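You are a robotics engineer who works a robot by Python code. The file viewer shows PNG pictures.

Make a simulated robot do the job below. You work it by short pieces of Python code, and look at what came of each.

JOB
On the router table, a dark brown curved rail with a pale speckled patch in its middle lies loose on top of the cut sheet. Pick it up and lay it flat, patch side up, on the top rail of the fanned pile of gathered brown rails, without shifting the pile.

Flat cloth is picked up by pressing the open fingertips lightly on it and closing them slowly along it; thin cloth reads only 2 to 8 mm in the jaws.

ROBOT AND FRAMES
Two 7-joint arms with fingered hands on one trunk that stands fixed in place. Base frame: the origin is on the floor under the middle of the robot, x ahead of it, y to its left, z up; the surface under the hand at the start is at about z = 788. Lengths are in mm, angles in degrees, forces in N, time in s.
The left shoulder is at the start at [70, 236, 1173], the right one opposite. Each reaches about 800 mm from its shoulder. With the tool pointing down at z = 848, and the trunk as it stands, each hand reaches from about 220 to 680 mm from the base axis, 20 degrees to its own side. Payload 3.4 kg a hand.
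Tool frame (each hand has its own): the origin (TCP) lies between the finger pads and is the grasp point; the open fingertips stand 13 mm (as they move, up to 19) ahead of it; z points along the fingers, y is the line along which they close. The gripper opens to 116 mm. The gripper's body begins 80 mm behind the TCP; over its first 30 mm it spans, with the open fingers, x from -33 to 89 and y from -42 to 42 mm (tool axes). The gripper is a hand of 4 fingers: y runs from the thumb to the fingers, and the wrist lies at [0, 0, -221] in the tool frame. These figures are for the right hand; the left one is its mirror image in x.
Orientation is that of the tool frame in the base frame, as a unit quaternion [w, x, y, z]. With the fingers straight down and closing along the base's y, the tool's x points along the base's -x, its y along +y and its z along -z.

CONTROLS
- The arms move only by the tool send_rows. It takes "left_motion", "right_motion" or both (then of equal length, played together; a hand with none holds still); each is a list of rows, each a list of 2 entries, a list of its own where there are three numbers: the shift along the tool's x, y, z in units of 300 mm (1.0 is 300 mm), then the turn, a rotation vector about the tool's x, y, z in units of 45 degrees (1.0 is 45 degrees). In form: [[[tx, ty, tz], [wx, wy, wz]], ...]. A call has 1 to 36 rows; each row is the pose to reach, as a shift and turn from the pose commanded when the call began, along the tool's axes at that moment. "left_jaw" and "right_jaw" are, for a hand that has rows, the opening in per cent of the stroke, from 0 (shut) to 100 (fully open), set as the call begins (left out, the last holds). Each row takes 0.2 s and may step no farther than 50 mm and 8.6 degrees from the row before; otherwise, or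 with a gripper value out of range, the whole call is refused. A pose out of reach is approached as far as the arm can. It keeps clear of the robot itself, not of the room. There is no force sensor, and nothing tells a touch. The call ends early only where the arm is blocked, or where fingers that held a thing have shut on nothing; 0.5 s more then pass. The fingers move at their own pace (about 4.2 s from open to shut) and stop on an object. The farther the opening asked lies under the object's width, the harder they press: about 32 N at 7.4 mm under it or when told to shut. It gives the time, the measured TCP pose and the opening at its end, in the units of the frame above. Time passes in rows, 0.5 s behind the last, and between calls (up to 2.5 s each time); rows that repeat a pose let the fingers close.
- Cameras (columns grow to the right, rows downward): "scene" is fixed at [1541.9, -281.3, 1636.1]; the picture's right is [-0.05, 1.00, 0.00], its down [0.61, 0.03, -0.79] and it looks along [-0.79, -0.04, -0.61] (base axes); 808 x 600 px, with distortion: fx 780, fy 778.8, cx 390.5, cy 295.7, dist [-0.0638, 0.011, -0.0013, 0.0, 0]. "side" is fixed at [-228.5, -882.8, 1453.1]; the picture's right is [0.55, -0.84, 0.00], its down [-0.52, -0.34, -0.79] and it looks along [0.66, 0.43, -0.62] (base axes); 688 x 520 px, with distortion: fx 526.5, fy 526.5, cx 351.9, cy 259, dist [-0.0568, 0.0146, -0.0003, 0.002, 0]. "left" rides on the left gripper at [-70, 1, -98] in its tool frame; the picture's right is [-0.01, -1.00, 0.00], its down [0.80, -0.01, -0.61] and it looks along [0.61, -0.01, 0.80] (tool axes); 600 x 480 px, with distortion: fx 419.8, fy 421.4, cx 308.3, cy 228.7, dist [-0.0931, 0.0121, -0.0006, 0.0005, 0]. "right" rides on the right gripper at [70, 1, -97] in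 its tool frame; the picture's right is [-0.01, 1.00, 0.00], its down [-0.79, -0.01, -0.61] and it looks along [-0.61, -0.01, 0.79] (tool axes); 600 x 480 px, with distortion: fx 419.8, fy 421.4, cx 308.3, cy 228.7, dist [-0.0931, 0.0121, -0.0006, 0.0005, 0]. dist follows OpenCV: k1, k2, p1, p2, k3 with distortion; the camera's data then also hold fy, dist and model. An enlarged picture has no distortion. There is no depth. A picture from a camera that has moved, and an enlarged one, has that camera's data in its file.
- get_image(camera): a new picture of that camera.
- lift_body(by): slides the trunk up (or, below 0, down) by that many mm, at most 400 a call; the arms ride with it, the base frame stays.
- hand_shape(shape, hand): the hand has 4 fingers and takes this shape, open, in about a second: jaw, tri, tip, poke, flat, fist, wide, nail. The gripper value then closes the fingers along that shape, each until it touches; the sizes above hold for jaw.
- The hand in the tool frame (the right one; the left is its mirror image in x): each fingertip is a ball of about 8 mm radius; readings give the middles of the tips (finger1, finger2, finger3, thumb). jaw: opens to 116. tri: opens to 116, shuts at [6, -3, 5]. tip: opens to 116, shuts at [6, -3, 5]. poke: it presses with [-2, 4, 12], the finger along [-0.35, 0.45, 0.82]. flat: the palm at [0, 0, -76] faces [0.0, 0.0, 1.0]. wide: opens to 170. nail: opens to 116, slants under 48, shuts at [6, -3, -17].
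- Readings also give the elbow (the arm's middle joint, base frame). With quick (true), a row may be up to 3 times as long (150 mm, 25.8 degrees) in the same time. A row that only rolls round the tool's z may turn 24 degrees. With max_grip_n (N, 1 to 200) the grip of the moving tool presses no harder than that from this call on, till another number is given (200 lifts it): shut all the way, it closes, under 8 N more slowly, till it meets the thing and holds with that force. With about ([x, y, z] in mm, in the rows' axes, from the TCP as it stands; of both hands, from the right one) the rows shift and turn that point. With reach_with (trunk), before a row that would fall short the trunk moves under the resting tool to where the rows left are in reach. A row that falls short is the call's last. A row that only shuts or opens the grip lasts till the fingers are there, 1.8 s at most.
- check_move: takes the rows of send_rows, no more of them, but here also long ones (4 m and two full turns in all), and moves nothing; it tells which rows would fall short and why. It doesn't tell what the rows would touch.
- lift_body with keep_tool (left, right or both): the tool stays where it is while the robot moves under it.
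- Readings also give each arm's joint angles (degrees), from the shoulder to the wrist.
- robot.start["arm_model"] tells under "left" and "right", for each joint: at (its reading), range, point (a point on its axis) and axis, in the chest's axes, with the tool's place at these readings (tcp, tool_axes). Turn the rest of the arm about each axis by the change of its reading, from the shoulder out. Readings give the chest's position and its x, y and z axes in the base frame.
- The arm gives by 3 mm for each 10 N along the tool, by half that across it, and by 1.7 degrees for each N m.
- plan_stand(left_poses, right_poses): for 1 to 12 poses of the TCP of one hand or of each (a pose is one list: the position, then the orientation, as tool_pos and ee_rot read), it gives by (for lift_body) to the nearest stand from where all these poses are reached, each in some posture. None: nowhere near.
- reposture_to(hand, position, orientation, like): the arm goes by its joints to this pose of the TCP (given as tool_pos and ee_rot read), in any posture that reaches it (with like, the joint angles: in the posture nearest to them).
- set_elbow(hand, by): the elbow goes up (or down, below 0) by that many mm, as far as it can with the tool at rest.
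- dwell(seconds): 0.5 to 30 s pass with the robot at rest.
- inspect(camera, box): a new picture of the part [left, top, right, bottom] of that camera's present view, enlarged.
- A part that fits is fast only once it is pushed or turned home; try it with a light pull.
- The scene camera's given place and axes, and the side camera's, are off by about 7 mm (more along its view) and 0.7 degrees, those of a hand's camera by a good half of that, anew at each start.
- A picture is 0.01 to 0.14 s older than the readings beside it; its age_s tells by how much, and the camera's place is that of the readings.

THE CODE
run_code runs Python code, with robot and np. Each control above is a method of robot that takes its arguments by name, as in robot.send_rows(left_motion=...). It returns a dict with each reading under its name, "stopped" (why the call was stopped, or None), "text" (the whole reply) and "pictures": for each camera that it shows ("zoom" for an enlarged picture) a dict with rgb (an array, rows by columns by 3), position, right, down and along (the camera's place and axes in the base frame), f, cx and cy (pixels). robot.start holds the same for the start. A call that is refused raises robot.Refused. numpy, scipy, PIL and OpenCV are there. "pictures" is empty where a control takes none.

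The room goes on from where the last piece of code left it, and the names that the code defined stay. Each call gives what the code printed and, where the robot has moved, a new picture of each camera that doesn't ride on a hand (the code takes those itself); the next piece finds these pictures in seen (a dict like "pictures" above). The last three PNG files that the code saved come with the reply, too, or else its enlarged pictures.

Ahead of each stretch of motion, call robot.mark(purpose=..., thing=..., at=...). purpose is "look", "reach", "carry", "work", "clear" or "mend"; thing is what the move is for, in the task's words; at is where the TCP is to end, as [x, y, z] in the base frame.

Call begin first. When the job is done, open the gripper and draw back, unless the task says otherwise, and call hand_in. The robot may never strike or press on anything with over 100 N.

Request:
begin()

```text
The code runs in /workdir/runs/start0.
time_s: 0.0
left_tool_pos: [569.8, -6.7, 1082.5]
left_ee_rot: [-0.001, -0.001, 1.0, 0.001]
left_width: 116.0
left_shape: jaw
left_fingertips: [[-19.4, 66.3, 5.0], [18.5, 66.4, 4.1], [19.4, -66.1, 4.0], [-18.6, -66.5, 4.8]]
left_joint angles: [102.1, -7.1, -81.8, 34.6, -88.5, 103.5, -47.2]
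left_elbow: [330.0, 176.0, 1234.2]
right_tool_pos: [315.6, -445.5, 1029.5]
right_ee_rot: [-0.001, 0.0, 1.0, 0.001]
right_width: 115.8
right_shape: jaw
right_fingertips: [[19.2, 66.5, 4.8], [-18.9, 67.0, 5.4], [-18.9, -65.9, 5.6], [19.0, -65.9, 5.1]]
right_joint angles: [14.3, 144.3, -32.1, 122.5, -44.9, 60.0, 86.7]
right_elbow: [41.8, -409.4, 1385.8]
trunk travel left (down, up): [-680.0, 260.0]
chest position: [3.6, -0.7, 1172.7]
chest axes: [[1.0, 0.0004, -0.0024], [-0.0004, 1.0, 0.0016], [0.0024, -0.0016, 1.0]]
at 0 s; pictures: scene, side
```

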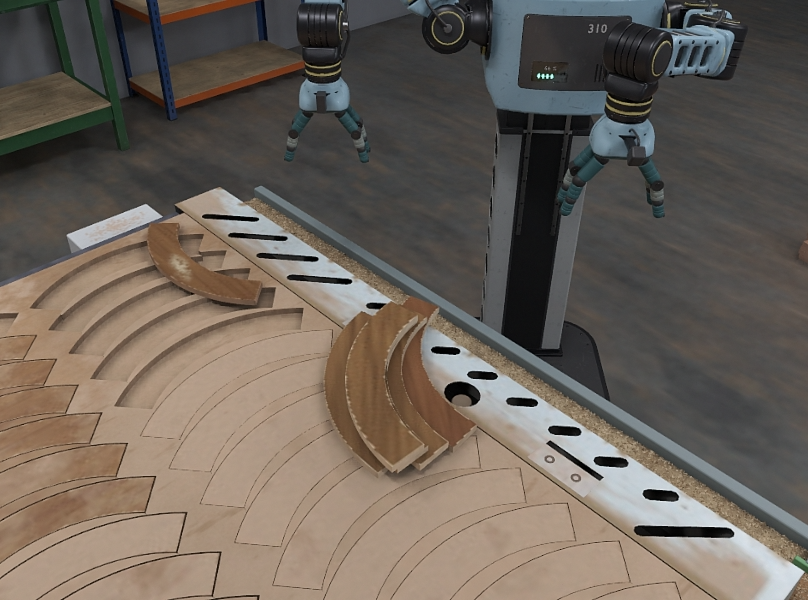

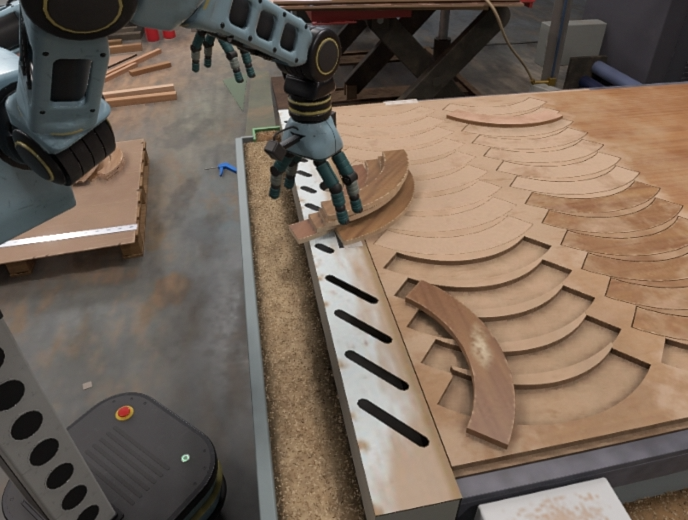

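```python
from PIL import Image
import cv2
print(robot.start.keys())
print(robot.start['arm_model'])
for k,v in robot.start['pictures'].items():
    print(k,{a:b for a,b in v.items() if a!='rgb'})
def sv(p,n): Image.fromarray(p['rgb']).save(n)
z1=robot.inspect(camera='scene',box=[130,200,290,320])['pictures']['zoom']; sv(z1,'z1.png')
z2=robot.inspect(camera='scene',box=[290,280,510,490])['pictures']['zoom']; sv(z2,'z2.png')
z3=robot.inspect(camera='side',box=[370,265,570,460])['pictures']['zoom']; sv(z3,'z3.png')
for z in (z1,z2,z3): print(z['rgb'].shape,{a:b for a,b in z.items() if a!='rgb'})
```

```text
dict_keys(['stopped', 'text', 'time_s', 'left_tool_pos', 'left_ee_rot', 'left_width', 'left_shape', 'left_fingertips', 'left_joint angles', 'left_elbow', 'right_tool_pos', 'right_ee_rot', 'right_width', 'right_shape', 'right_fingertips', 'right_joint angles', 'right_elbow', 'trunk travel left (down, up)', 'chest position', 'chest axes', 'pictures', 'arm_model'])
{'left': {'at': [102.11, -7.12, -81.85, 34.59, -88.54, 103.54, -47.23], 'range': [[-66.0, 170.0], [-23.0, 147.0], [-147.0, 147.0], [2.0, 144.0], [-164.0, 164.0], [-115.0, 115.0], [-172.0, 172.0]], 'point': [[67.2, 171.0, 0.0], [67.2, 237.9, -0.1], [146.8, 227.8, 17.2], [328.1, 176.0, 60.8], [416.7, 133.1, 84.6], [563.9, -3.0, 133.8], [564.1, -3.1, 78.8]], 'axis': [[0.0, -1.0, 0.0016], [-0.2121, 0.0015, 0.9772], [-0.9697, 0.1236, -0.2107], [0.1928, -0.1422, -0.9709], [-0.7131, 0.6593, -0.2382], [0.6787, 0.7344, 0.001], [-0.0036, 0.0021, 1.0]], 'slides': [False, False, False, False, False, False, False], 'tcp': [564.7, -3.4, -87.6], 'tool_axes': [[-1.0, -0.0005, -0.0036], [-0.0005, 1.0, -0.0021], [0.0036, -0.0021, -1.0]]}, 'right': {'at': [14.33, 144.26, -32.11, 122.52, -44.88, 59.95, 86.69], 'range': [[-66.0, 170.0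], [-23.0, 147.0], [-147.0, 147.0], [2.0, 144.0], [-164.0, 164.0], [-115.0, 115.0], [-172.0, 172.0]], 'point': [[67.2, -167.3, 0.5], [67.2, -234.2, 0.6], [50.6, -282.1, 65.2], [37.5, -406.0, 213.3], [130.5, -431.7, 182.6], [309.2, -442.1, 80.0], [309.4, -442.2, 25.0]], 'axis': [[0.0, -1.0, 0.0016], [-0.9683, -0.0004, -0.2499], [-0.2028, -0.5829, 0.7868], [0.391, 0.6885, 0.6108], [0.866, -0.0505, -0.4974], [0.0572, 0.9984, -0.0018], [0.0037, -0.0021, -1.0]], 'slides': [False, False, False, False, False, False, False], 'tcp': [310.1, -442.6, -141.4], 'tool_axes': [[-1.0, -0.0005, -0.0037], [-0.0004, 1.0, -0.0021], [0.0037, -0.0021, -1.0]]}}
scene {'position': array([1541.9, -281.3, 1636.1]), 'right': array([-0.0471,  0.9989,  0.    ]), 'down': array([ 0.6065,  0.0286, -0.7946]), 'along': array([-0.7937, -0.0374, -0.6072]), 'f': 780.0, 'cx': 390.5, 'cy': 295.7, 'fy': 778.8, 'dist': array([-0.0638,  0.011 , -0.0013,  0.    ,  0.    ]), 'model': 'radial', 'age_s': 0.062}
right {'position': array([ 245.7, -445.9, 1126. ]), 'right': array([0.0084, 1.    , 0.0012]), 'down': array([ 0.7951, -0.0074,  0.6064]), 'along': array([ 0.6064, -0.0041, -0.7951]), 'f': 419.8, 'cx': 308.3, 'cy': 228.7, 'fy': 421.4, 'dist': array([-0.0931,  0.0121, -0.0006,  0.0005,  0.    ]), 'model': 'radial', 'age_s': 0.036}
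left {'position': array([ 641. ,   -4.9, 1180.6]), 'right': array([ 1.01e-02, -1.00e+00, -2.00e-04]), 'down': array([-0.795 , -0.0081,  0.6066]), 'along': array([-0.6066, -0.006 , -0.795 ]), 'f': 419.8, 'cx': 308.3, 'cy': 228.7, 'fy': 421.4, 'dist': array([-0.0931,  0.0121, -0.0006,  0.0005,  0.    ]), 'model': 'radial', 'age_s': 0.029}
side {'position': array([-228.5, -882.8, 1453.1]), 'right': array([ 0.5464, -0.8375,  0.    ]), 'down': array([-0.5152, -0.3362, -0.7884]), 'along': array([ 0.6603,  0.4308, -0.6152]), 'f': 526.5, 'cx': 351.9, 'cy': 259.0, 'fy': 526.5, 'dist': array([-0.0568,  0.0146, -0.0003,  0.002 ,  0.    ]), 'model': 'radial', 'age_s': 0.093}
(603, 808, 3) {'position': array([1541.9, -281.3, 1636.1]), 'right': array([-0.0471,  0.9989,  0.    ]), 'down': array([ 0.6065,  0.0286, -0.7946]), 'along': array([-0.7937, -0.0374, -0.6072]), 'f': 3882.3, 'cx': 1307.7, 'cy': 480.1, 'age_s': 0.062}
(603, 808, 3) {'position': array([1541.9, -281.3, 1636.1]), 'right': array([-0.0471,  0.9989,  0.    ]), 'down': array([ 0.6065,  0.0286, -0.7946]), 'along': array([-0.7937, -0.0374, -0.6072]), 'f': 2221.4, 'cx': 376.6, 'cy': 44.8, 'age_s': 0.062}
(516, 688, 3) {'position': array([-228.5, -882.8, 1453.1]), 'right': array([ 0.5464, -0.8375,  0.    ]), 'down': array([-0.5152, -0.3362, -0.7884]), 'along': array([ 0.6603,  0.4308, -0.6152]), 'f': 1370.3, 'cx': 32.5, 'cy': -15.7, 'age_s': 0.093}
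at 0 s; pictures: z1.png, z2.png, z3.png
```

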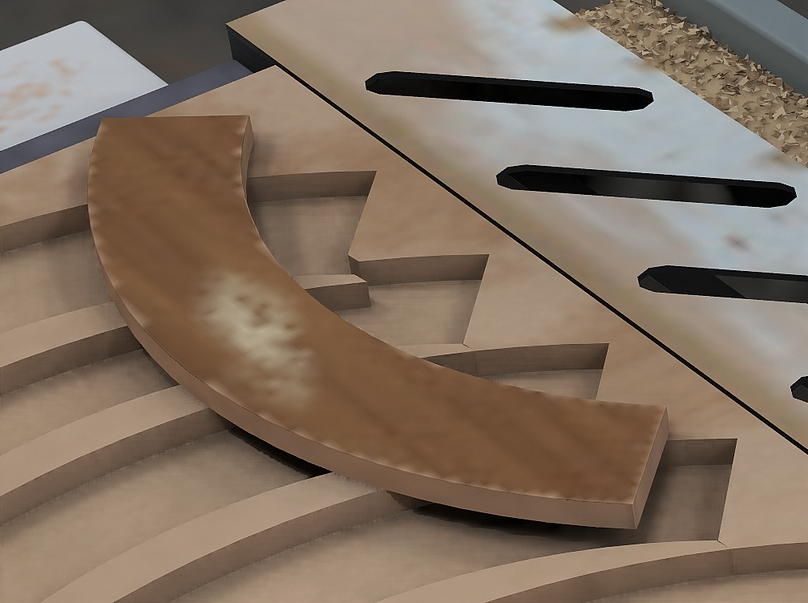

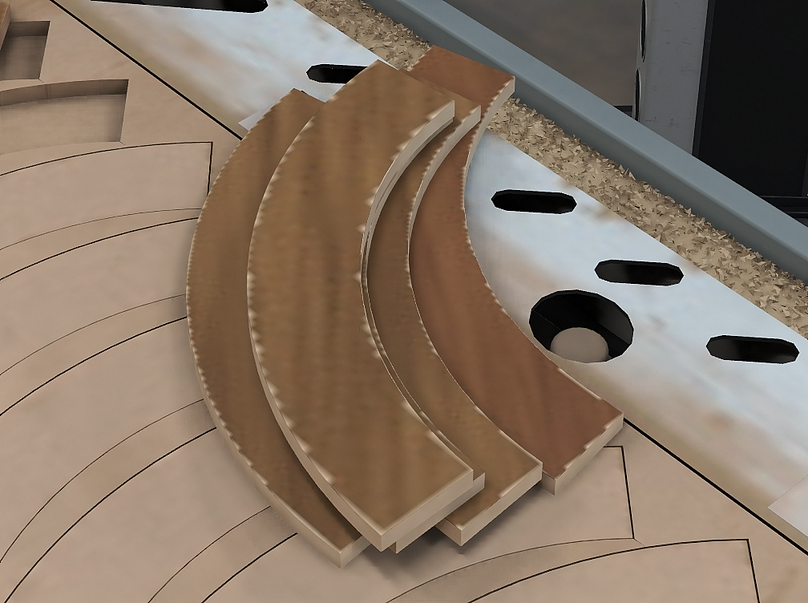

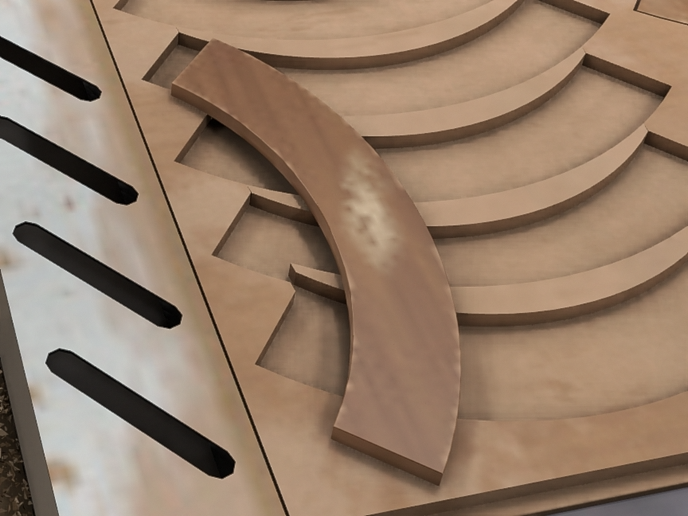

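```python
r0=robot.get_image(camera='right')['pictures']['right']; sv(r0,'r0.png')
l0=robot.get_image(camera='left')['pictures']['left']; sv(l0,'l0.png')
z4=robot.inspect(camera='side',box=[275,135,435,255])['pictures']['zoom']; sv(z4,'z4.png')
print({a:b for a,b in z4.items() if a!='rgb'})
```

```text
{'position': array([-228.5, -882.8, 1453.1]), 'right': array([ 0.5464, -0.8375,  0.    ]), 'down': array([-0.5152, -0.3362, -0.7884]), 'along': array([ 0.6603,  0.4308, -0.6152]), 'f': 2253.8, 'cx': 331.1, 'cy': 533.1, 'age_s': 0.093}
at 0 s; pictures: r0.png, l0.png, z4.png
```

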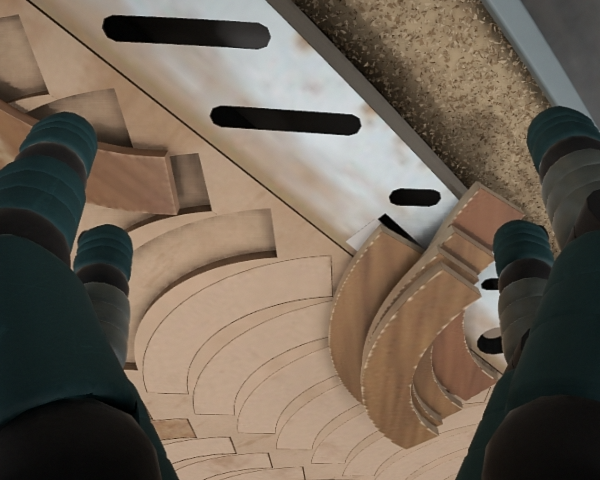

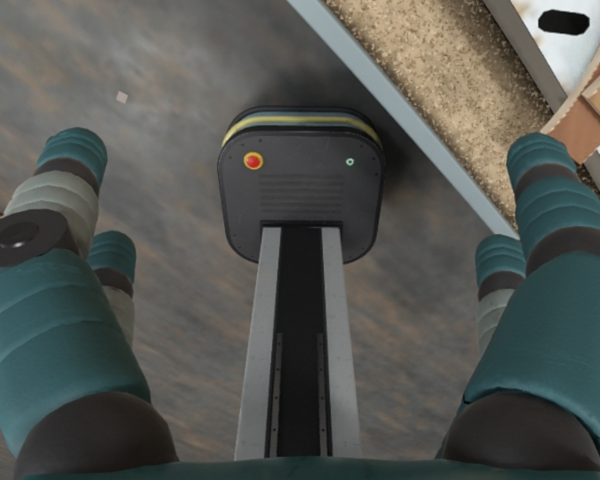

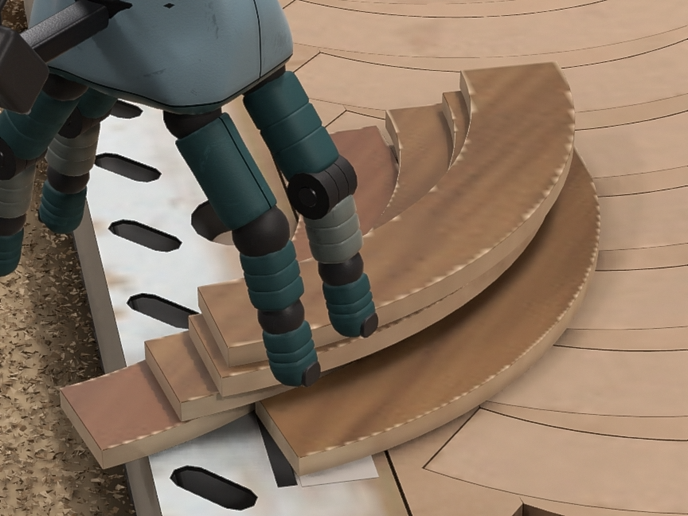

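```python
def ray(p,uv):
    u,v=uv
    fy=p.get('fy',p['f'])
    if 'dist' in p:
        K=np.array([[p['f'],0,p['cx']],[0,fy,p['cy']],[0,0,1]])
        x,y=cv2.undistortPoints(np.array([[[u,v]]],float),K,np.array(p['dist'])).ravel()
    else: x,y=(u-p['cx'])/p['f'],(v-p['cy'])/fy
    d=p['along']+x*p['right']+y*p['down']
    return np.array(p['position'],float),d/np.linalg.norm(d)
def tri(*obs):
    A=np.zeros((3,3));b=np.zeros(3);R=[ray(p,uv) for p,uv in obs]
    for o,d in R:
        M=np.eye(3)-np.outer(d,d);A+=M;b+=M@o
    X=np.linalg.solve(A,b)
    return X,[round(float(np.linalg.norm(np.cross(X-o,d))),1) for o,d in R]
def onz(p,uv,z):
    o,d=ray(p,uv);return o+d*(z-o[2])/d[2]
def proj(p,X):
    X=np.atleast_2d(X)-p['position']
    c=np.stack([X@p['right'],X@p['down'],X@p['along']],1)
    fy=p.get('fy',p['f'])
    K=np.array([[p['f'],0,p['cx']],[0,fy,p['cy']],[0,0,1]])
    return cv2.projectPoints(c,np.zeros(3),np.zeros(3),K,np.array(p.get('dist',np.zeros(5)),float))[0].reshape(-1,2)
np.set_printoptions(precision=1,suppress=True)
for n,a,b in [('A out',(103,118),(442,474)),('A in',(249,116),(333,428)),('B in',(667,406),(171,84)),('B out',(633,503),(213,40)),
   ('pocket1',(377,171),(256,364)),('pocket2',(490,254),(212,255)),('pocket3',(609,343),(175,160)),('pocket4',(737,438),(143,80))]:
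    print(n,*tri((z1,a),(z3,b)))
for n,a,b in [('N out',(379,61),(229,347)),('N in',(454,101),(198,288)),('F in',(473,470),(461,71)),('F out',(383,534),(555,63)),('bot N in',(515,76),(60,389)),('bot N out',(433,45),(103,450))]:
    print(n,*tri((z2,a),(z4,b)))
z5=robot.inspect(camera='right',box=[310,170,570,460])['pictures']['zoom']; sv(z5,'z5.png')
z6=robot.inspect(camera='right',box=[60,70,340,290])['pictures']['zoom']; sv(z6,'z6.png')
```

```text
A out [ 234.  -834.4  801.6] [4.9, 4.9]
A in [ 229.4 -775.3  801. ] [4.2, 4.2]
B in [ 424.1 -569.2  805. ] [3.6, 3.6]
B out [ 482.3 -571.5  805.4] [4.4, 4.4]
pocket1 [ 252.2 -719.1  790.7] [4.2, 4.2]
pocket2 [ 310.8 -660.5  791.9] [4.1, 4.1]
pocket3 [ 370.1 -602.2  793.5] [3.9, 3.9]
pocket4 [ 428.  -544.6  794. ] [4.1, 4.1]
N out [ 523.2 -329.9  843.5] [2.3, 2.3]
N in [ 558.9 -285.5  844. ] [2.2, 2.2]
F in [ 838.3 -273.7  846.9] [4.7, 4.7]
F out [ 878.3 -314.6  846.6] [5.3, 5.3]
bot N in [ 488.3 -249.   808.2] [1.8, 1.8]
bot N out [ 459.  -299.2  807.5] [1.7, 1.7]
at 0 s; pictures: z5.png, z6.png
```

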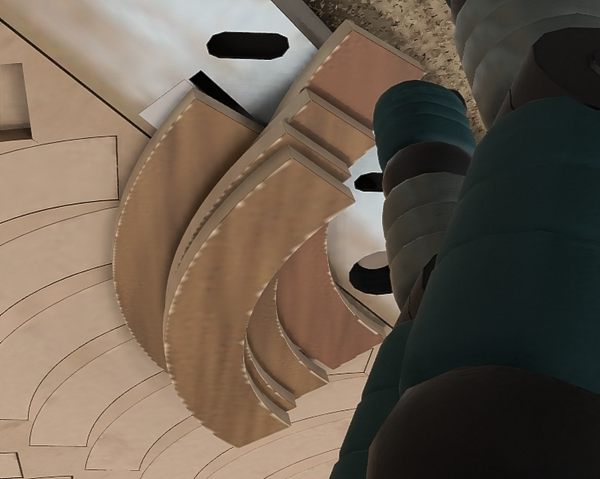

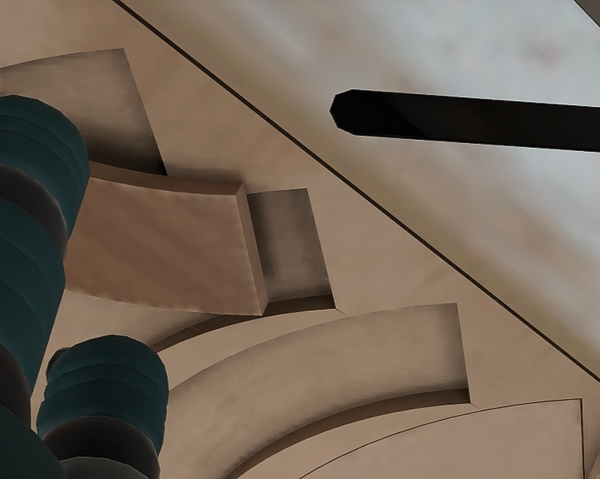

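```python
z7=robot.inspect(camera='scene',box=[265,70,395,170])['pictures']['zoom']; sv(z7,'z7.png')
z8=robot.inspect(camera='scene',box=[540,125,680,230])['pictures']['zoom']; sv(z8,'z8.png')
z9=robot.inspect(camera='side',box=[255,140,375,230])['pictures']['zoom']; sv(z9,'z9.png')
from scipy.spatial.transform import Rotation as Rot
def Rq(q): return Rot.from_quat([q[1],q[2],q[3],q[0]])
def tips(s,h): return np.array(s[h+'_tool_pos'])+Rq(s[h+'_ee_rot']).apply(np.array(s[h+'_fingertips']))
S0=robot.start
for z,h,n in ((z7,'right','z7.png'),(z8,'left','z8.png'),(z9,'right','z9.png')):
    im=z['rgb'].copy()
    T=tips(S0,h)
    for X,uv in zip(T,proj(z,T)):
        r=8*z['f']/((X-z['position'])@z['along'])
        cv2.circle(im,(int(round(uv[0])),int(round(uv[1]))),int(round(r)),(255,255,0),1)
        print(h,X,uv,round(r,1))
    Image.fromarray(im).save(n)
```

```text
right [ 296.4 -379.  1024.9] [633.5 424.9] 27.2
right [ 334.5 -378.5 1024.2] [626.  486.4] 27.8
right [ 334.5 -511.4 1023.7] [166.4 477.9] 27.7
right [ 296.6 -511.4 1024.3] [185.5 417.4] 27.1
left [ 589.1   59.6 1077.6] [722.5 469. ] 32.6
left [ 551.2   59.7 1078.6] [688.1 388.3] 31.7
left [ 550.5  -72.8 1078.4] [158.9 375.3] 31.5
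left [ 588.5  -73.2 1077.5] [177.7 455. ] 32.4
right [ 296.4 -379.  1024.9] [ 66.1 310.5] 29.0
right [ 334.5 -378.5 1024.2] [152.6 254. ] 28.1
right [ 334.5 -511.4 1023.7] [542.9 393.1] 30.1
right [ 296.6 -511.4 1024.3] [461.9 457.8] 31.1
at 0 s; pictures: z7.png, z8.png, z9.png
```

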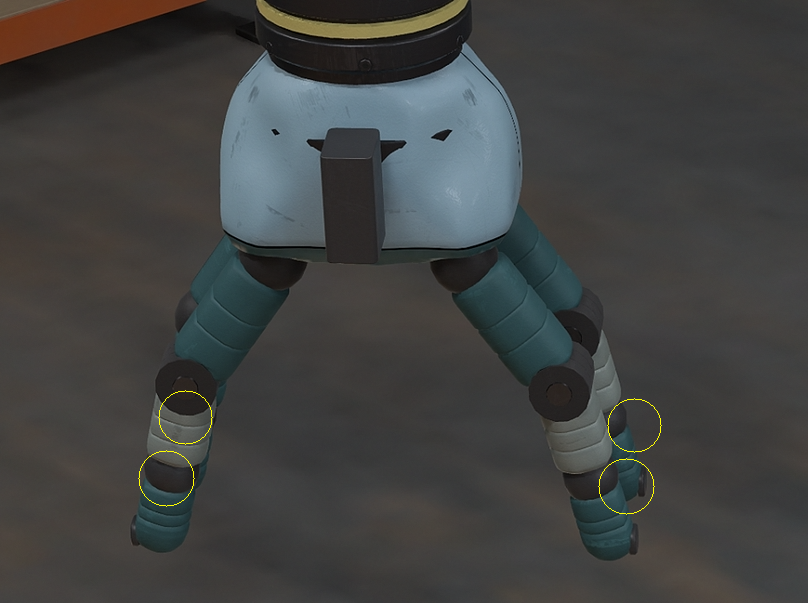

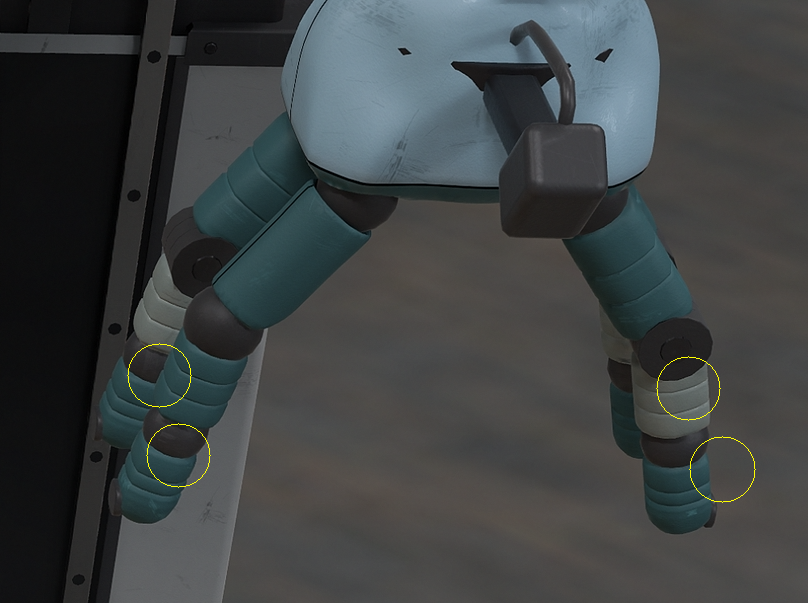

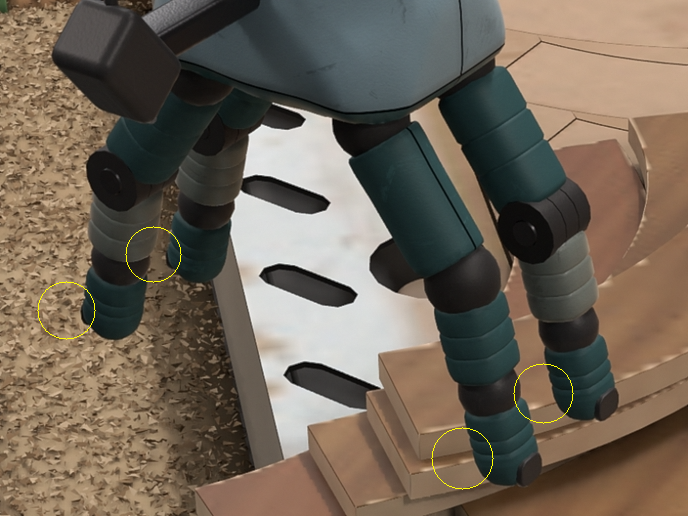

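```python
from scipy.optimize import least_squares
for z,c in ((z1,'scene'),(z2,'scene'),(z7,'scene'),(z8,'scene'),(z3,'side'),(z4,'side'),(z9,'side'),(z5,'right'),(z6,'right'),(r0,'right')): z['cam']=c
TR=tips(S0,'right');TL=tips(S0,'left')
known=[(z7,(606,535),TR[1]),(z7,(161,527),TR[2]),(z8,(677,503),TL[0]),(z8,(148,493),TL[3]),(z8,(130,417),TL[2]),
 (z9,(113,312),TR[0]),(z9,(198,256),TR[1]),(z9,(586,392),TR[2]),(z9,(507,457),TR[3])]
pts={'Aout':('rail',[(z1,(103,118)),(z3,(442,474))]),
'Ain':('rail',[(z1,(249,116)),(z3,(333,428))]),
'Bin':('rail',[(z1,(667,406)),(z3,(171,84)),(z6,(237,195))]),
'Bout':('rail',[(z1,(633,503)),(z3,(213,40)),(z6,(262,316))]),
'p1':('sheet',[(z1,(377,171)),(z3,(256,364))]),
'p2':('sheet',[(z1,(490,254)),(z3,(212,255))]),
'p3':('sheet',[(z1,(609,343)),(z3,(175,160)),(z6,(124,48))]),
'p4':('sheet',[(z1,(737,438)),(z3,(143,80)),(z6,(306,188)),(z2,(49,21))]),
'p4b':('sheet',[(z1,(719,541)),(z3,(179,32)),(z6,(336,308)),(z2,(39,79))]),
'p5':('sheet',[(z2,(128,79)),(z6,(457,303)),(z3,(113,8))]),
'p6':('sheet',[(z2,(212,142)),(z6,(580,399)),(z4,(424,468))]),
'Nout':('pile',[(z2,(379,61)),(z4,(229,347)),(z5,(291,158))]),
'Nin':('pile',[(z2,(454,101)),(z4,(198,288)),(z5,(354,202))]),
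'Fin':('pile',[(z2,(473,470)),(z4,(461,71)),(z5,(290,425))]),
'Fout':('pile',[(z2,(383,534)),(z4,(555,63)),(z5,(238,447))]),
'bNin':('bot',[(z2,(515,76)),(z4,(60,389))]),
'bNout':('bot',[(z2,(433,45)),(z4,(103,450)),(z5,(352,29))]),
}
cams=['scene','side','right'];levels=['rail','sheet','pile','bot']
def corr(p,c):
    Rm=np.stack([p['right'],p['down'],p['along']],1)
    q=dict(p);q['position']=p['position']+Rm@c[:3]
    R2=Rm@Rot.from_rotvec(np.radians(c[3:])).as_matrix()
    q['right'],q['down'],q['along']=R2.T
    return q
def err(p,uv,X):
    o,d=ray(p,uv);v=X-o;e=v-(v@d)*d
    return np.array([e@p['right'],e@p['down'],e@p['along']])
def BA():
    names=list(pts)
    x0=np.concatenate([np.zeros(18),[800,788,836,800]]+[tri(*pts[n][1])[0][:2] for n in names])
    def res(x):
        C=dict(zip(cams,x[:18].reshape(3,6)));L=dict(zip(levels,x[18:22]));r=[]
        for c in cams: r+=list(C[c]/(np.array([5,5,8,.5,.5,.5])*(0.55 if c=='right' else 1)))
        for p,uv,X in known: r+=list(err(corr(p,C[p['cam']]),uv,X)/1.0)
        for n,xy in zip(names,x[22:].reshape(-1,2)):
            for p,uv in pts[n][1]: r+=list(err(corr(p,C[p['cam']]),uv,np.r_[xy,L[pts[n][0]]])/0.6)
        return np.array(r)
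    s=least_squares(res,x0);x=s.x
    sd=np.sqrt(np.diag(np.linalg.inv(s.jac.T@s.jac)))
    C=dict(zip(cams,x[:18].reshape(3,6)));L=dict(zip(levels,x[18:22]))
    P={n:np.r_[xy,L[pts[n][0]]] for n,xy in zip(names,x[22:].reshape(-1,2))}
    print('rms',np.sqrt(np.mean(s.fun**2)),'max',np.abs(s.fun).max(),'sd levels',sd[18:22],'sd xy',sd[22:26])
    return C,L,P
C,L,P=BA()
np.set_printoptions(precision=2,suppress=True)
print(C,L)
for n in P: print(n,P[n])
def topdown(p,z,x0,x1,y0,y1,s=2):
    xs=np.arange(x0,x1,1/s);ys=np.arange(y1,y0,-1/s)
    X,Y=np.meshgrid(xs,ys)
    uv=proj(corr(p,C[p['cam']]),np.stack([X.ravel(),Y.ravel(),np.full(X.size,z)],1)).astype(np.float32).reshape(*X.shape,2)
    return cv2.remap(p['rgb'],uv[...,0],uv[...,1],cv2.INTER_LINEAR)
a=topdown(z1,L['sheet'],190,540,-870,-520);b=topdown(z3,L['sheet'],190,540,-870,-520)
Image.fromarray(np.hstack([a,b])).save('td.png')
```

```text
rms 0.4335523040814401 max 2.0513513934598593 sd levels [0.8 0.8 0.8 0.8] sd xy [1.6 1.4 1.5 1.3]
{'scene': array([  2.3 ,  -1.09, -16.41,   0.39,   0.06,   0.22]), 'side': array([-6.98,  1.17, -2.91,  0.07, -0.35, -0.09]), 'right': array([ 0.32,  2.25,  3.14, -0.14,  0.09,  0.2 ])} {'rail': np.float64(811.9602139343549), 'sheet': np.float64(800.6832108562727), 'pile': np.float64(847.7562903704076), 'bot': np.float64(812.1708123916826)}
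Aout [ 222.18 -831.19  811.96]
Ain [ 217.05 -772.34  811.96]
Bin [ 411.5  -565.82  811.96]
Bout [ 470.74 -567.75  811.96]
p1 [ 239.53 -716.23  800.68]
p2 [ 297.86 -657.54  800.68]
p3 [ 356.58 -599.14  800.68]
p4 [ 415.06 -541.06  800.68]
p4b [ 476.04 -537.41  800.68]
p5 [ 473.71 -481.99  800.68]
p6 [ 532.81 -424.05  800.68]
Nout [ 510.24 -324.85  847.76]
Nin [ 546.8  -279.66  847.76]
Fin [ 829.31 -266.42  847.76]
Fout [ 869.93 -307.24  847.76]
bNin [ 475.86 -242.93  812.17]
bNout [ 445.66 -293.81  812.17]
at 0 s; pictures: td.png
```

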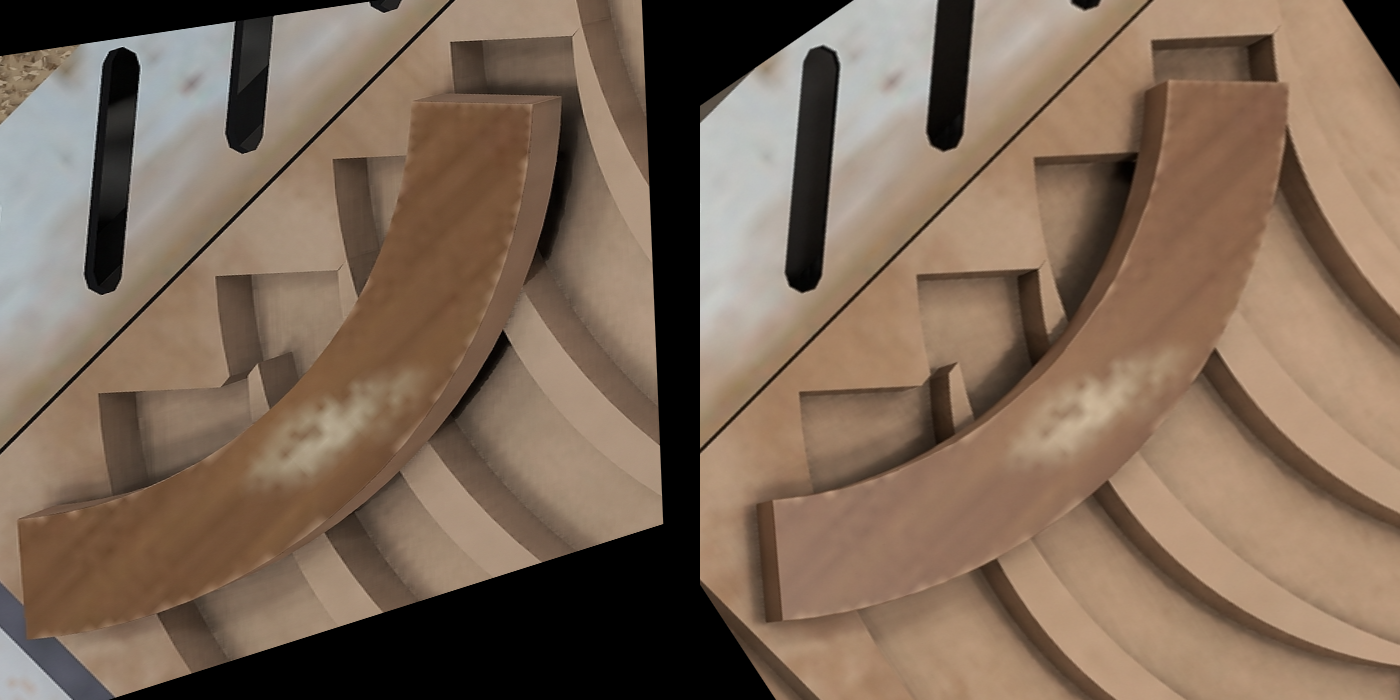

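```python
def frame(ao,ai,bi,bo):
    ao,ai,bi,bo=[P[k][:2] for k in (ao,ai,bi,bo)]
    t=(bo-ao)+(bi-ai);t/=np.linalg.norm(t);r=np.array([t[1],-t[0]])
    m=(ao+ai+bi+bo)/4
    print('ang',np.degrees(np.arctan2(t[1],t[0])),'chords',np.linalg.norm(bo-ao),np.linalg.norm(bi-ai),'w',np.linalg.norm(ao-ai),np.linalg.norm(bo-bi),'m',m)
    for k in (ao,ai,bi,bo): print((k-m)@t,(k-m)@r)
    return m,t,r
m1,t1,r1=frame('Aout','Ain','Bin','Bout');m2,t2,r2=frame('Nout','Nin','Fin','Fout')
def local(p,z,m,t,r,s=3,ta=-200,tb=200,ra=-50,rb=130):
    T,Rr=np.meshgrid(np.arange(ta,tb,1/s),np.arange(ra,rb,1/s))
    XY=m+T.reshape(-1,1)*t+Rr.reshape(-1,1)*r
    uv=proj(corr(p,C[p['cam']]),np.c_[XY,np.full(len(XY),z)]).astype(np.float32).reshape(*T.shape,2)
    im=cv2.remap(p['rgb'],uv[...,0],uv[...,1],cv2.INTER_LINEAR)
    for a in range(ta,tb,20):
        for b in range(ra+10,rb,20): cv2.circle(im,(int((a-ta)*s),int((b-ra)*s)),3 if a==0 or b==0 else 1,(0,255,255),-1)
    return im
Image.fromarray(np.vstack([local(z1,L['rail'],m1,t1,r1),local(z3,L['rail'],m1,t1,r1)])).save('a.png')
Image.fromarray(np.vstack([local(z2,L['pile'],m2,t2,r2),local(z5,L['pile'],m2,t2,r2)])).save('b.png')
```

```text
ang 46.691024441437904 chords 362.1864232780145 283.6581518779131 w 59.07252976710491 59.269914541675966 m [ 330.37 -684.28]
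-181.11157875816983 22.05108869688997
-141.81066627241373 -22.05108869688997
141.84743788478053 -22.215626654660046
181.07480714580296 22.21562665465999
ang 2.7497968742124406 chords 360.1272460248134 282.81729456119757 w 58.12921694863535 57.58918605702324 m [ 689.07 -294.54]
-180.08042670014254 21.692083197094703
-141.39166903925607 -21.692083197094703
141.42542997937323 -21.35950899181497
180.04666576002555 21.359508991814973
at 0 s; pictures: a.png, b.png
```

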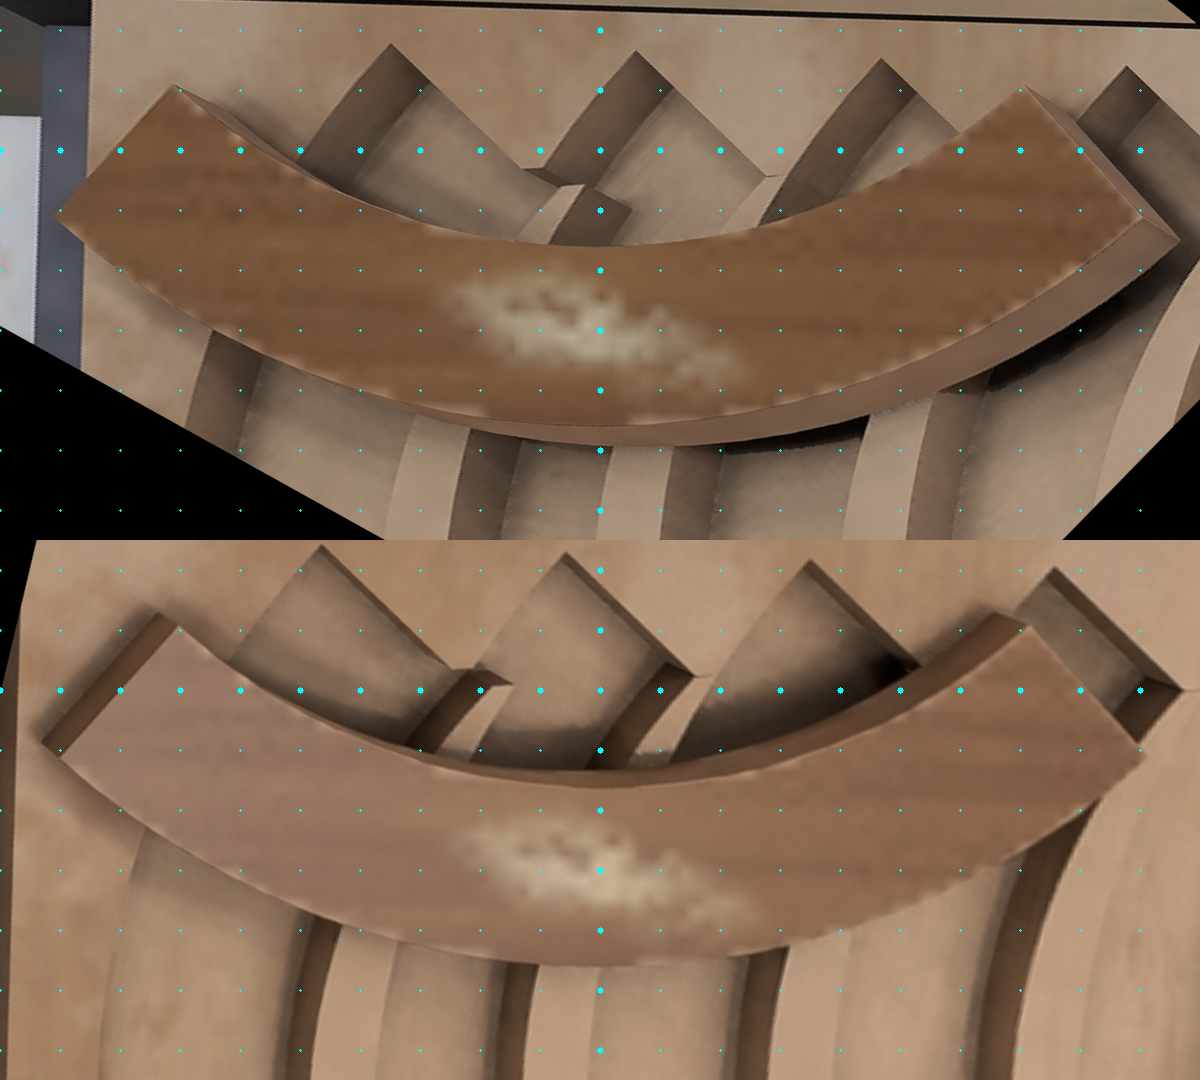

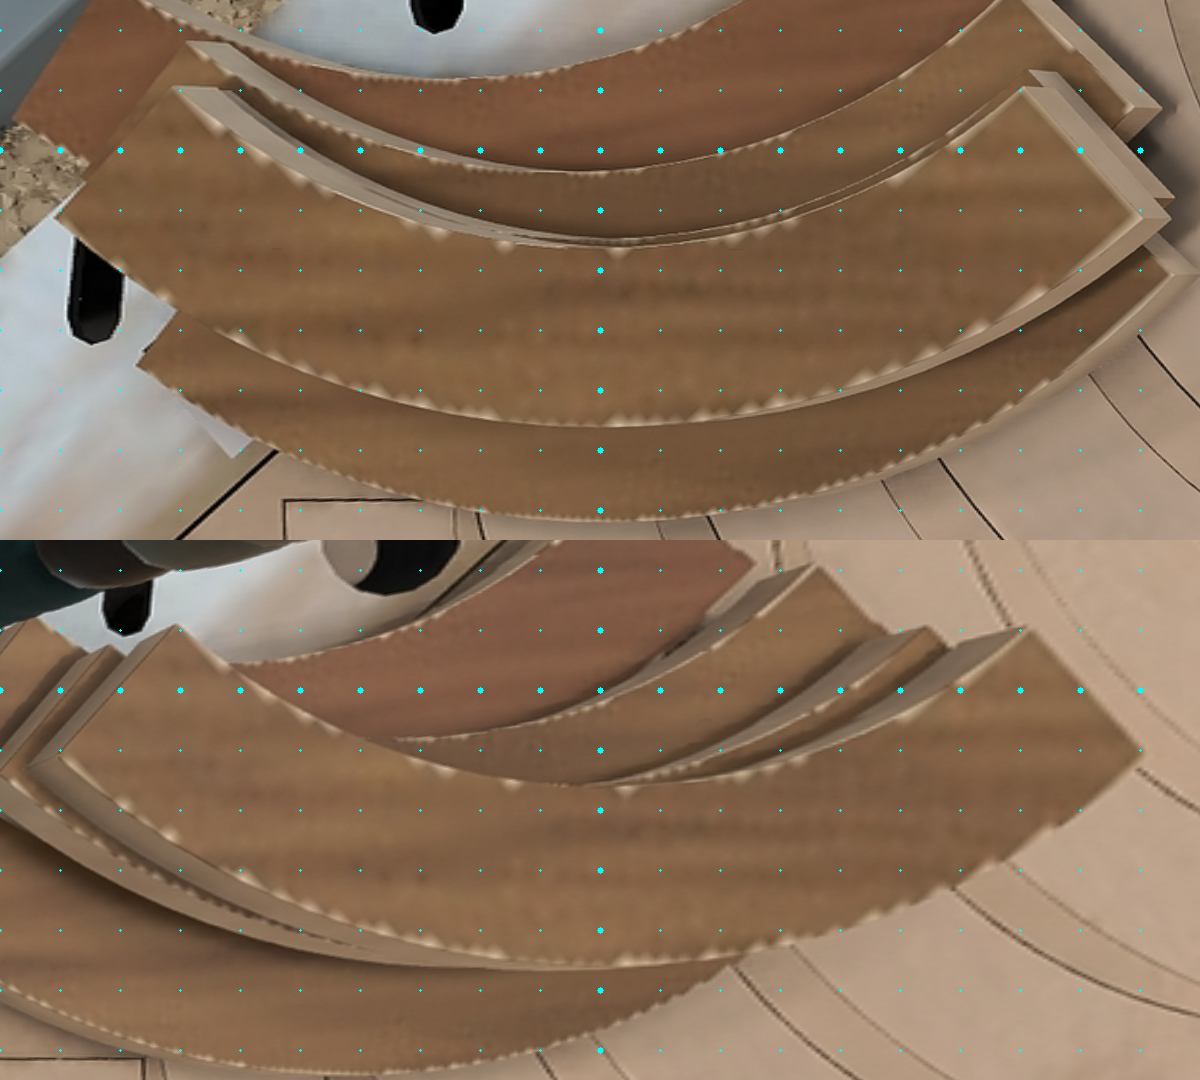

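```python
RM=242.
c1=m1-180*r1;c2=m2-180*r2
a1=np.degrees(np.arctan2(r1[1],r1[0]));a2=np.degrees(np.arctan2(r2[1],r2[0]))
def quat(R):
    q=R.as_quat();return [float(q[3]),float(q[0]),float(q[1]),float(q[2])]
def gpose(c,a,phi,beta,z,dr=0,flip=False):
    th=np.radians(a-phi);rr=np.array([np.cos(th),np.sin(th),0]);b=np.radians(beta)
    zt=rr*np.sin(b)+np.array([0,0,-np.cos(b)])
    yt=-(rr*np.cos(b)+np.array([0,0,np.sin(b)]))
    if flip: yt=-yt
    R=Rot.from_matrix(np.stack([np.cross(yt,zt),yt,zt],1))
    return np.r_[c,z]+(RM+dr)*rr,R
def pl(p,R): return [float(v) for v in p]+quat(R)
for phi in (0,10,13,15,17):
    for beta in (0,2,3,4,5,7):
        A=gpose(c1,a1,phi,beta,816);B=gpose(c2,a2,phi,beta,864)
        o=[robot.plan_stand(right_poses=ps) for ps in ([pl(*A)],[pl(*B)],[pl(*A),pl(*B)])]
        print(phi,beta,[x.get('by') for x in o])
print(o[-1]['text'])
```

```text
0 0 [None, None, None]
0 2 [None, None, None]
0 3 [None, None, None]
0 4 [None, None, None]
0 5 [None, None, None]
0 7 [None, None, None]
10 0 [None, None, None]
10 2 [None, None, None]
10 3 [None, None, None]
10 4 [None, None, None]
10 5 [None, None, None]
10 7 [None, None, None]
13 0 [None, None, None]
13 2 [None, None, None]
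13 3 [None, None, None]
13 4 [None, None, None]
13 5 [None, None, None]
13 7 [None, None, None]
15 0 [None, None, None]
15 2 [None, None, None]
15 3 [None, None, None]
15 4 [None, None, None]
15 5 [None, None, None]
15 7 [None, None, None]
17 0 [None, None, None]
17 2 [None, None, None]
17 3 [None, None, None]
17 4 [None, None, None]
17 5 [None, None, None]
17 7 [None, None, None]
by: None
at 0 s; pictures: scene, side
```

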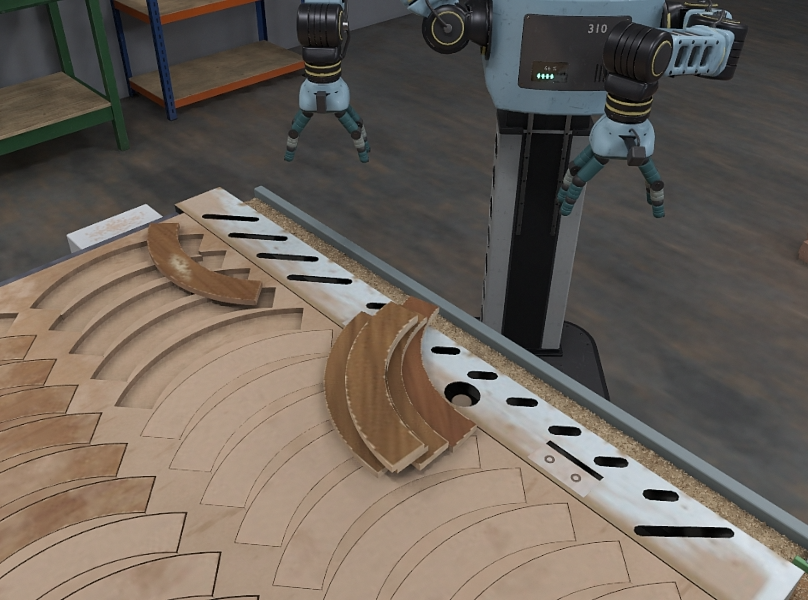

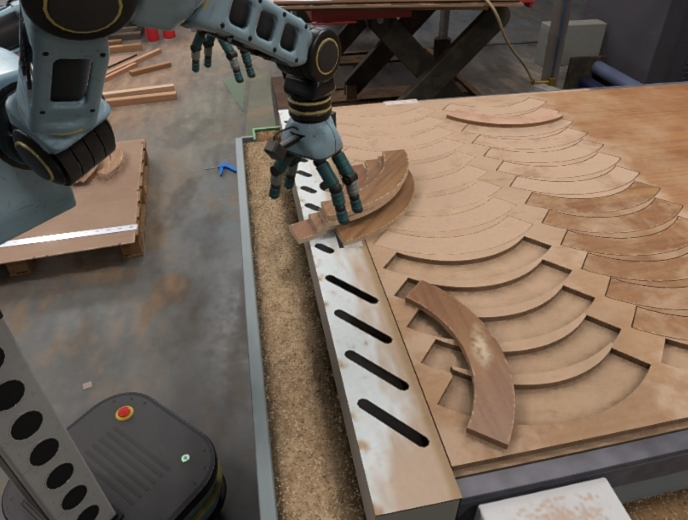

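```python
SH=np.array([70.9,-234.9,1173.])
def rows_from(p0,R0,poses):
    return [[(R0.inv().apply(p-p0)/300).tolist(),(np.degrees((R0.inv()*R).as_rotvec())/45).tolist()] for p,R in poses]
p0=np.array(S0['right_tool_pos']);R0=Rq(S0['right_ee_rot'])
def wrist(p,R): return p+R.apply([0,0,-221.4])
for nm,(c,a,z) in (('pick',(c1,a1,816)),('place',(c2,a2,864))):
    p,R=gpose(c,a,17,0,z);d=(p-SH)[:2];d/=np.linalg.norm(d)
    for D in (520,540,550,555,560,565,570,575):
        q=np.r_[SH[:2]+d*D,z]
        o=robot.plan_stand(right_poses=[pl(q,R)])
        q2=np.r_[q[:2],1173-221.4]
        k=robot.check_move(right_motion=rows_from(p0,R0,[(q2,R)]))
        print(nm,D,o['by'],'|',k['text'].replace('\n',' ; '))
```

```text
pick 520 -100.0 | every row is in reach ; right fingertips at the last pose, as now bent (base frame): [[239.0, -658.0, 947.0], [272.0, -639.0, 947.0], [337.0, -754.0, 947.0], [304.0, -773.0, 947.0]]
pick 540 -100.0 | every row is in reach ; right fingertips at the last pose, as now bent (base frame): [[247.0, -676.0, 947.0], [280.0, -658.0, 947.0], [346.0, -772.0, 947.0], [313.0, -791.0, 947.0]]
pick 550 -100.0 | every row is in reach ; right fingertips at the last pose, as now bent (base frame): [[251.0, -685.0, 947.0], [284.0, -667.0, 947.0], [350.0, -781.0, 948.0], [317.0, -800.0, 948.0]]
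pick 555 None | every row is in reach ; right fingertips at the last pose, as now bent (base frame): [[253.0, -690.0, 947.0], [286.0, -671.0, 947.0], [352.0, -786.0, 948.0], [319.0, -805.0, 948.0]]
pick 560 None | every row is in reach ; right fingertips at the last pose, as now bent (base frame): [[256.0, -695.0, 947.0], [289.0, -676.0, 947.0], [354.0, -790.0, 948.0], [321.0, -809.0, 948.0]]
pick 565 None | every row is in reach ; right fingertips at the last pose, as now bent (base frame): [[258.0, -699.0, 947.0], [291.0, -680.0, 947.0], [356.0, -795.0, 948.0], [323.0, -814.0, 948.0]]
pick 570 None | every row is in reach ; right fingertips at the last pose, as now bent (base frame): [[260.0, -704.0, 947.0], [293.0, -685.0, 947.0], [358.0, -799.0, 948.0], [325.0, -818.0, 948.0]]
pick 575 None | every row is in reach ; right fingertips at the last pose, as now bent (base frame): [[262.0, -708.0, 947.0], [295.0, -689.0, 947.0], [360.0, -804.0, 948.0], [327.0, -823.0, 948.0]]
place 520 -100.0 | every row is in reach ; right fingertips at the last pose, as now bent (base frame): [[576.0, -272.0, 947.0], [613.0, -281.0, 947.0], [581.0, -409.0, 947.0], [544.0, -399.0, 947.0]]
place 540 -100.0 | every row is in reach ; right fingertips at the last pose, as now bent (base frame): [[596.0, -275.0, 947.0], [633.0, -285.0, 947.0], [600.0, -413.0, 947.0], [563.0, -403.0, 947.0]]
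place 550 -100.0 | every row is in reach ; right fingertips at the last pose, as now bent (base frame): [[605.0, -278.0, 947.0], [642.0, -287.0, 947.0], [610.0, -415.0, 947.0], [573.0, -406.0, 947.0]]
place 555 None | every row is in reach ; right fingertips at the last pose, as now bent (base frame): [[610.0, -279.0, 947.0], [647.0, -288.0, 947.0], [615.0, -416.0, 947.0], [578.0, -407.0, 947.0]]
place 560 None | every row is in reach ; right fingertips at the last pose, as now bent (base frame): [[615.0, -280.0, 947.0], [652.0, -289.0, 947.0], [620.0, -417.0, 947.0], [583.0, -408.0, 947.0]]
place 565 None | every row is in reach ; right fingertips at the last pose, as now bent (base frame): [[620.0, -281.0, 947.0], [657.0, -290.0, 947.0], [625.0, -418.0, 947.0], [588.0, -409.0, 947.0]]
place 570 None | every row is in reach ; right fingertips at the last pose, as now bent (base frame): [[625.0, -282.0, 947.0], [662.0, -291.0, 947.0], [629.0, -419.0, 947.0], [593.0, -410.0, 947.0]]
place 575 None | every row is in reach ; right fingertips at the last pose, as now bent (base frame): [[630.0, -283.0, 947.0], [667.0, -292.0, 947.0], [634.0, -420.0, 947.0], [598.0, -411.0, 947.0]]
at 0 s; pictures: scene, side
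```

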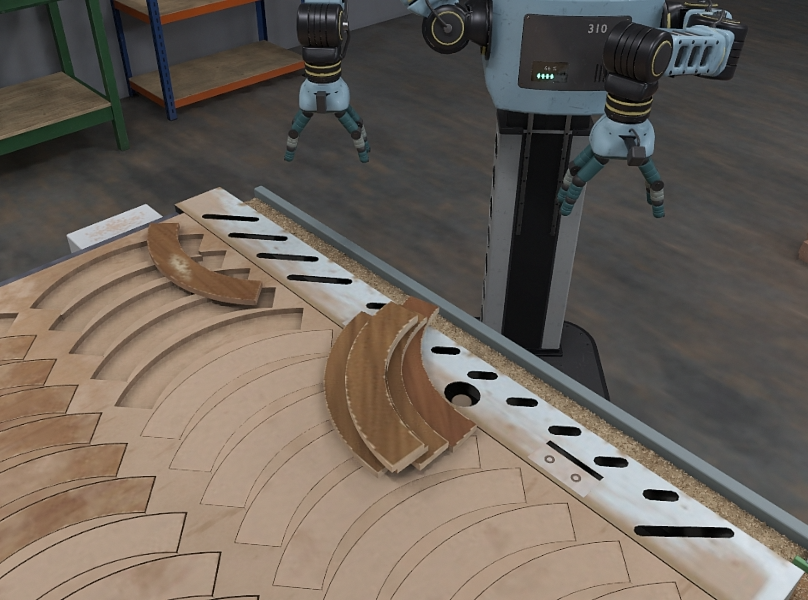

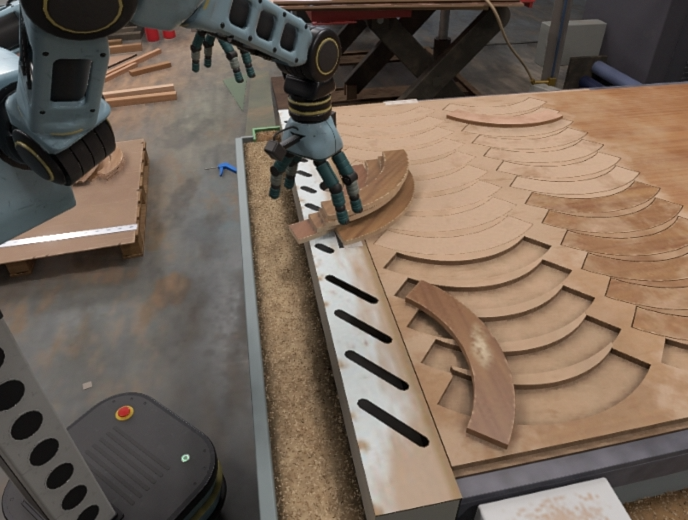

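```python
AM=S0['arm_model']['right']
def fk(q):
    Rr=Rot.identity();tt=np.zeros(3);pts_=[];axs=[]
    for i in range(7):
        p=np.array(AM['point'][i]);a=np.array(AM['axis'][i]);a=a/np.linalg.norm(a)
        pts_.append(Rr.apply(p)+tt);axs.append(Rr.apply(a))
        Ri=Rot.from_rotvec(a*np.radians(q[i]-AM['at'][i]))
        tt=Rr.apply(p-Ri.apply(p))+tt;Rr=Rr*Ri
    return Rr.apply(AM['tcp'])+tt,Rr*Rot.from_matrix(np.array(AM['tool_axes']).T),np.array(pts_),np.array(axs)
for e in (2,5,10,15,20,25,30,35,40):
    q=list(AM['at']);q[3]=e;pp=fk(q)[2];print(e,round(np.linalg.norm(pp[5]-pp[1]),1))
for nm,(c,a,z) in (('pick',(c1,a1,816)),('place',(c2,a2,864))):
    p,R=gpose(c,a,17,0,z);d=(p-SH)[:2];d/=np.linalg.norm(d)
    for D in (577,579,581,584,590,600):
        q2=np.r_[SH[:2]+d*D,1173-221.4]
        k=robot.check_move(right_motion=rows_from(p0,R0,[(q2,R)]))
        print(nm,D,'|',k['text'].split('right fingertips')[0].replace('\n',' ; '))
print(k.keys())
```

```text
2 577.9
5 578.9
10 579.8
15 579.5
20 578.2
25 575.7
30 572.2
35 567.6
40 561.9
pick 577 | every row is in reach ; 
pick 579 | every row is in reach ; 
pick 581 | every row is in reach ; 
pick 584 | every row is in reach ; 
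pick 590 | right hand would fall short: row 1 (row 1: joint 1 at its end (1 is at the shoulder); short by 9.0 mm and 1.0 degrees; no clear posture reaches the last pose from here; it does with the tool turned by [-13.0, -7.0, 0.0] degrees about the base axes; with reach_with the robot looks for a place from which the rows are in reach) ; 
pick 600 | right hand would fall short: row 1 (row 1: joint 1 at its end (1 is at the shoulder); short by 20.0 mm and 2.0 degrees; no clear posture reaches the last pose from here; it does with the tool turned by [-26.0, -15.0, 0.0] degrees about the base axes; with reach_with the robot looks for a place from which the rows are in reach) ; 
place 577 | every row is in reach ; 
place 579 | every row is in reach ; 
place 581 | every row is in reach ; 
place 584 | every row is in reach ; 
place 590 | right hand would fall short: row 1 (row 1: the arm is stretched; short by 10.0 mm and 0.0 degrees; no clear posture reaches the last pose from here; it does with the tool turned by [-4.0, -15.0, 0.0] degrees about the base axes; with reach_with the robot looks for a place from which the rows are in reach) ; 
place 600 | right hand would fall short: row 1 (row 1: the arm is stretched; short by 21.0 mm and 1.0 degrees; no clear posture reaches the last pose from here; it does with the tool turned by [15.0, -26.0, 0.0] degrees about the base axes; with reach_with the robot looks for a place from which the rows are in reach) ; 
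dict_keys(['stopped', 'text', 'right hand would fall short', 'right fingertips at the last pose, as now bent (base frame)', 'pictures'])
at 0 s; pictures: scene, side
```

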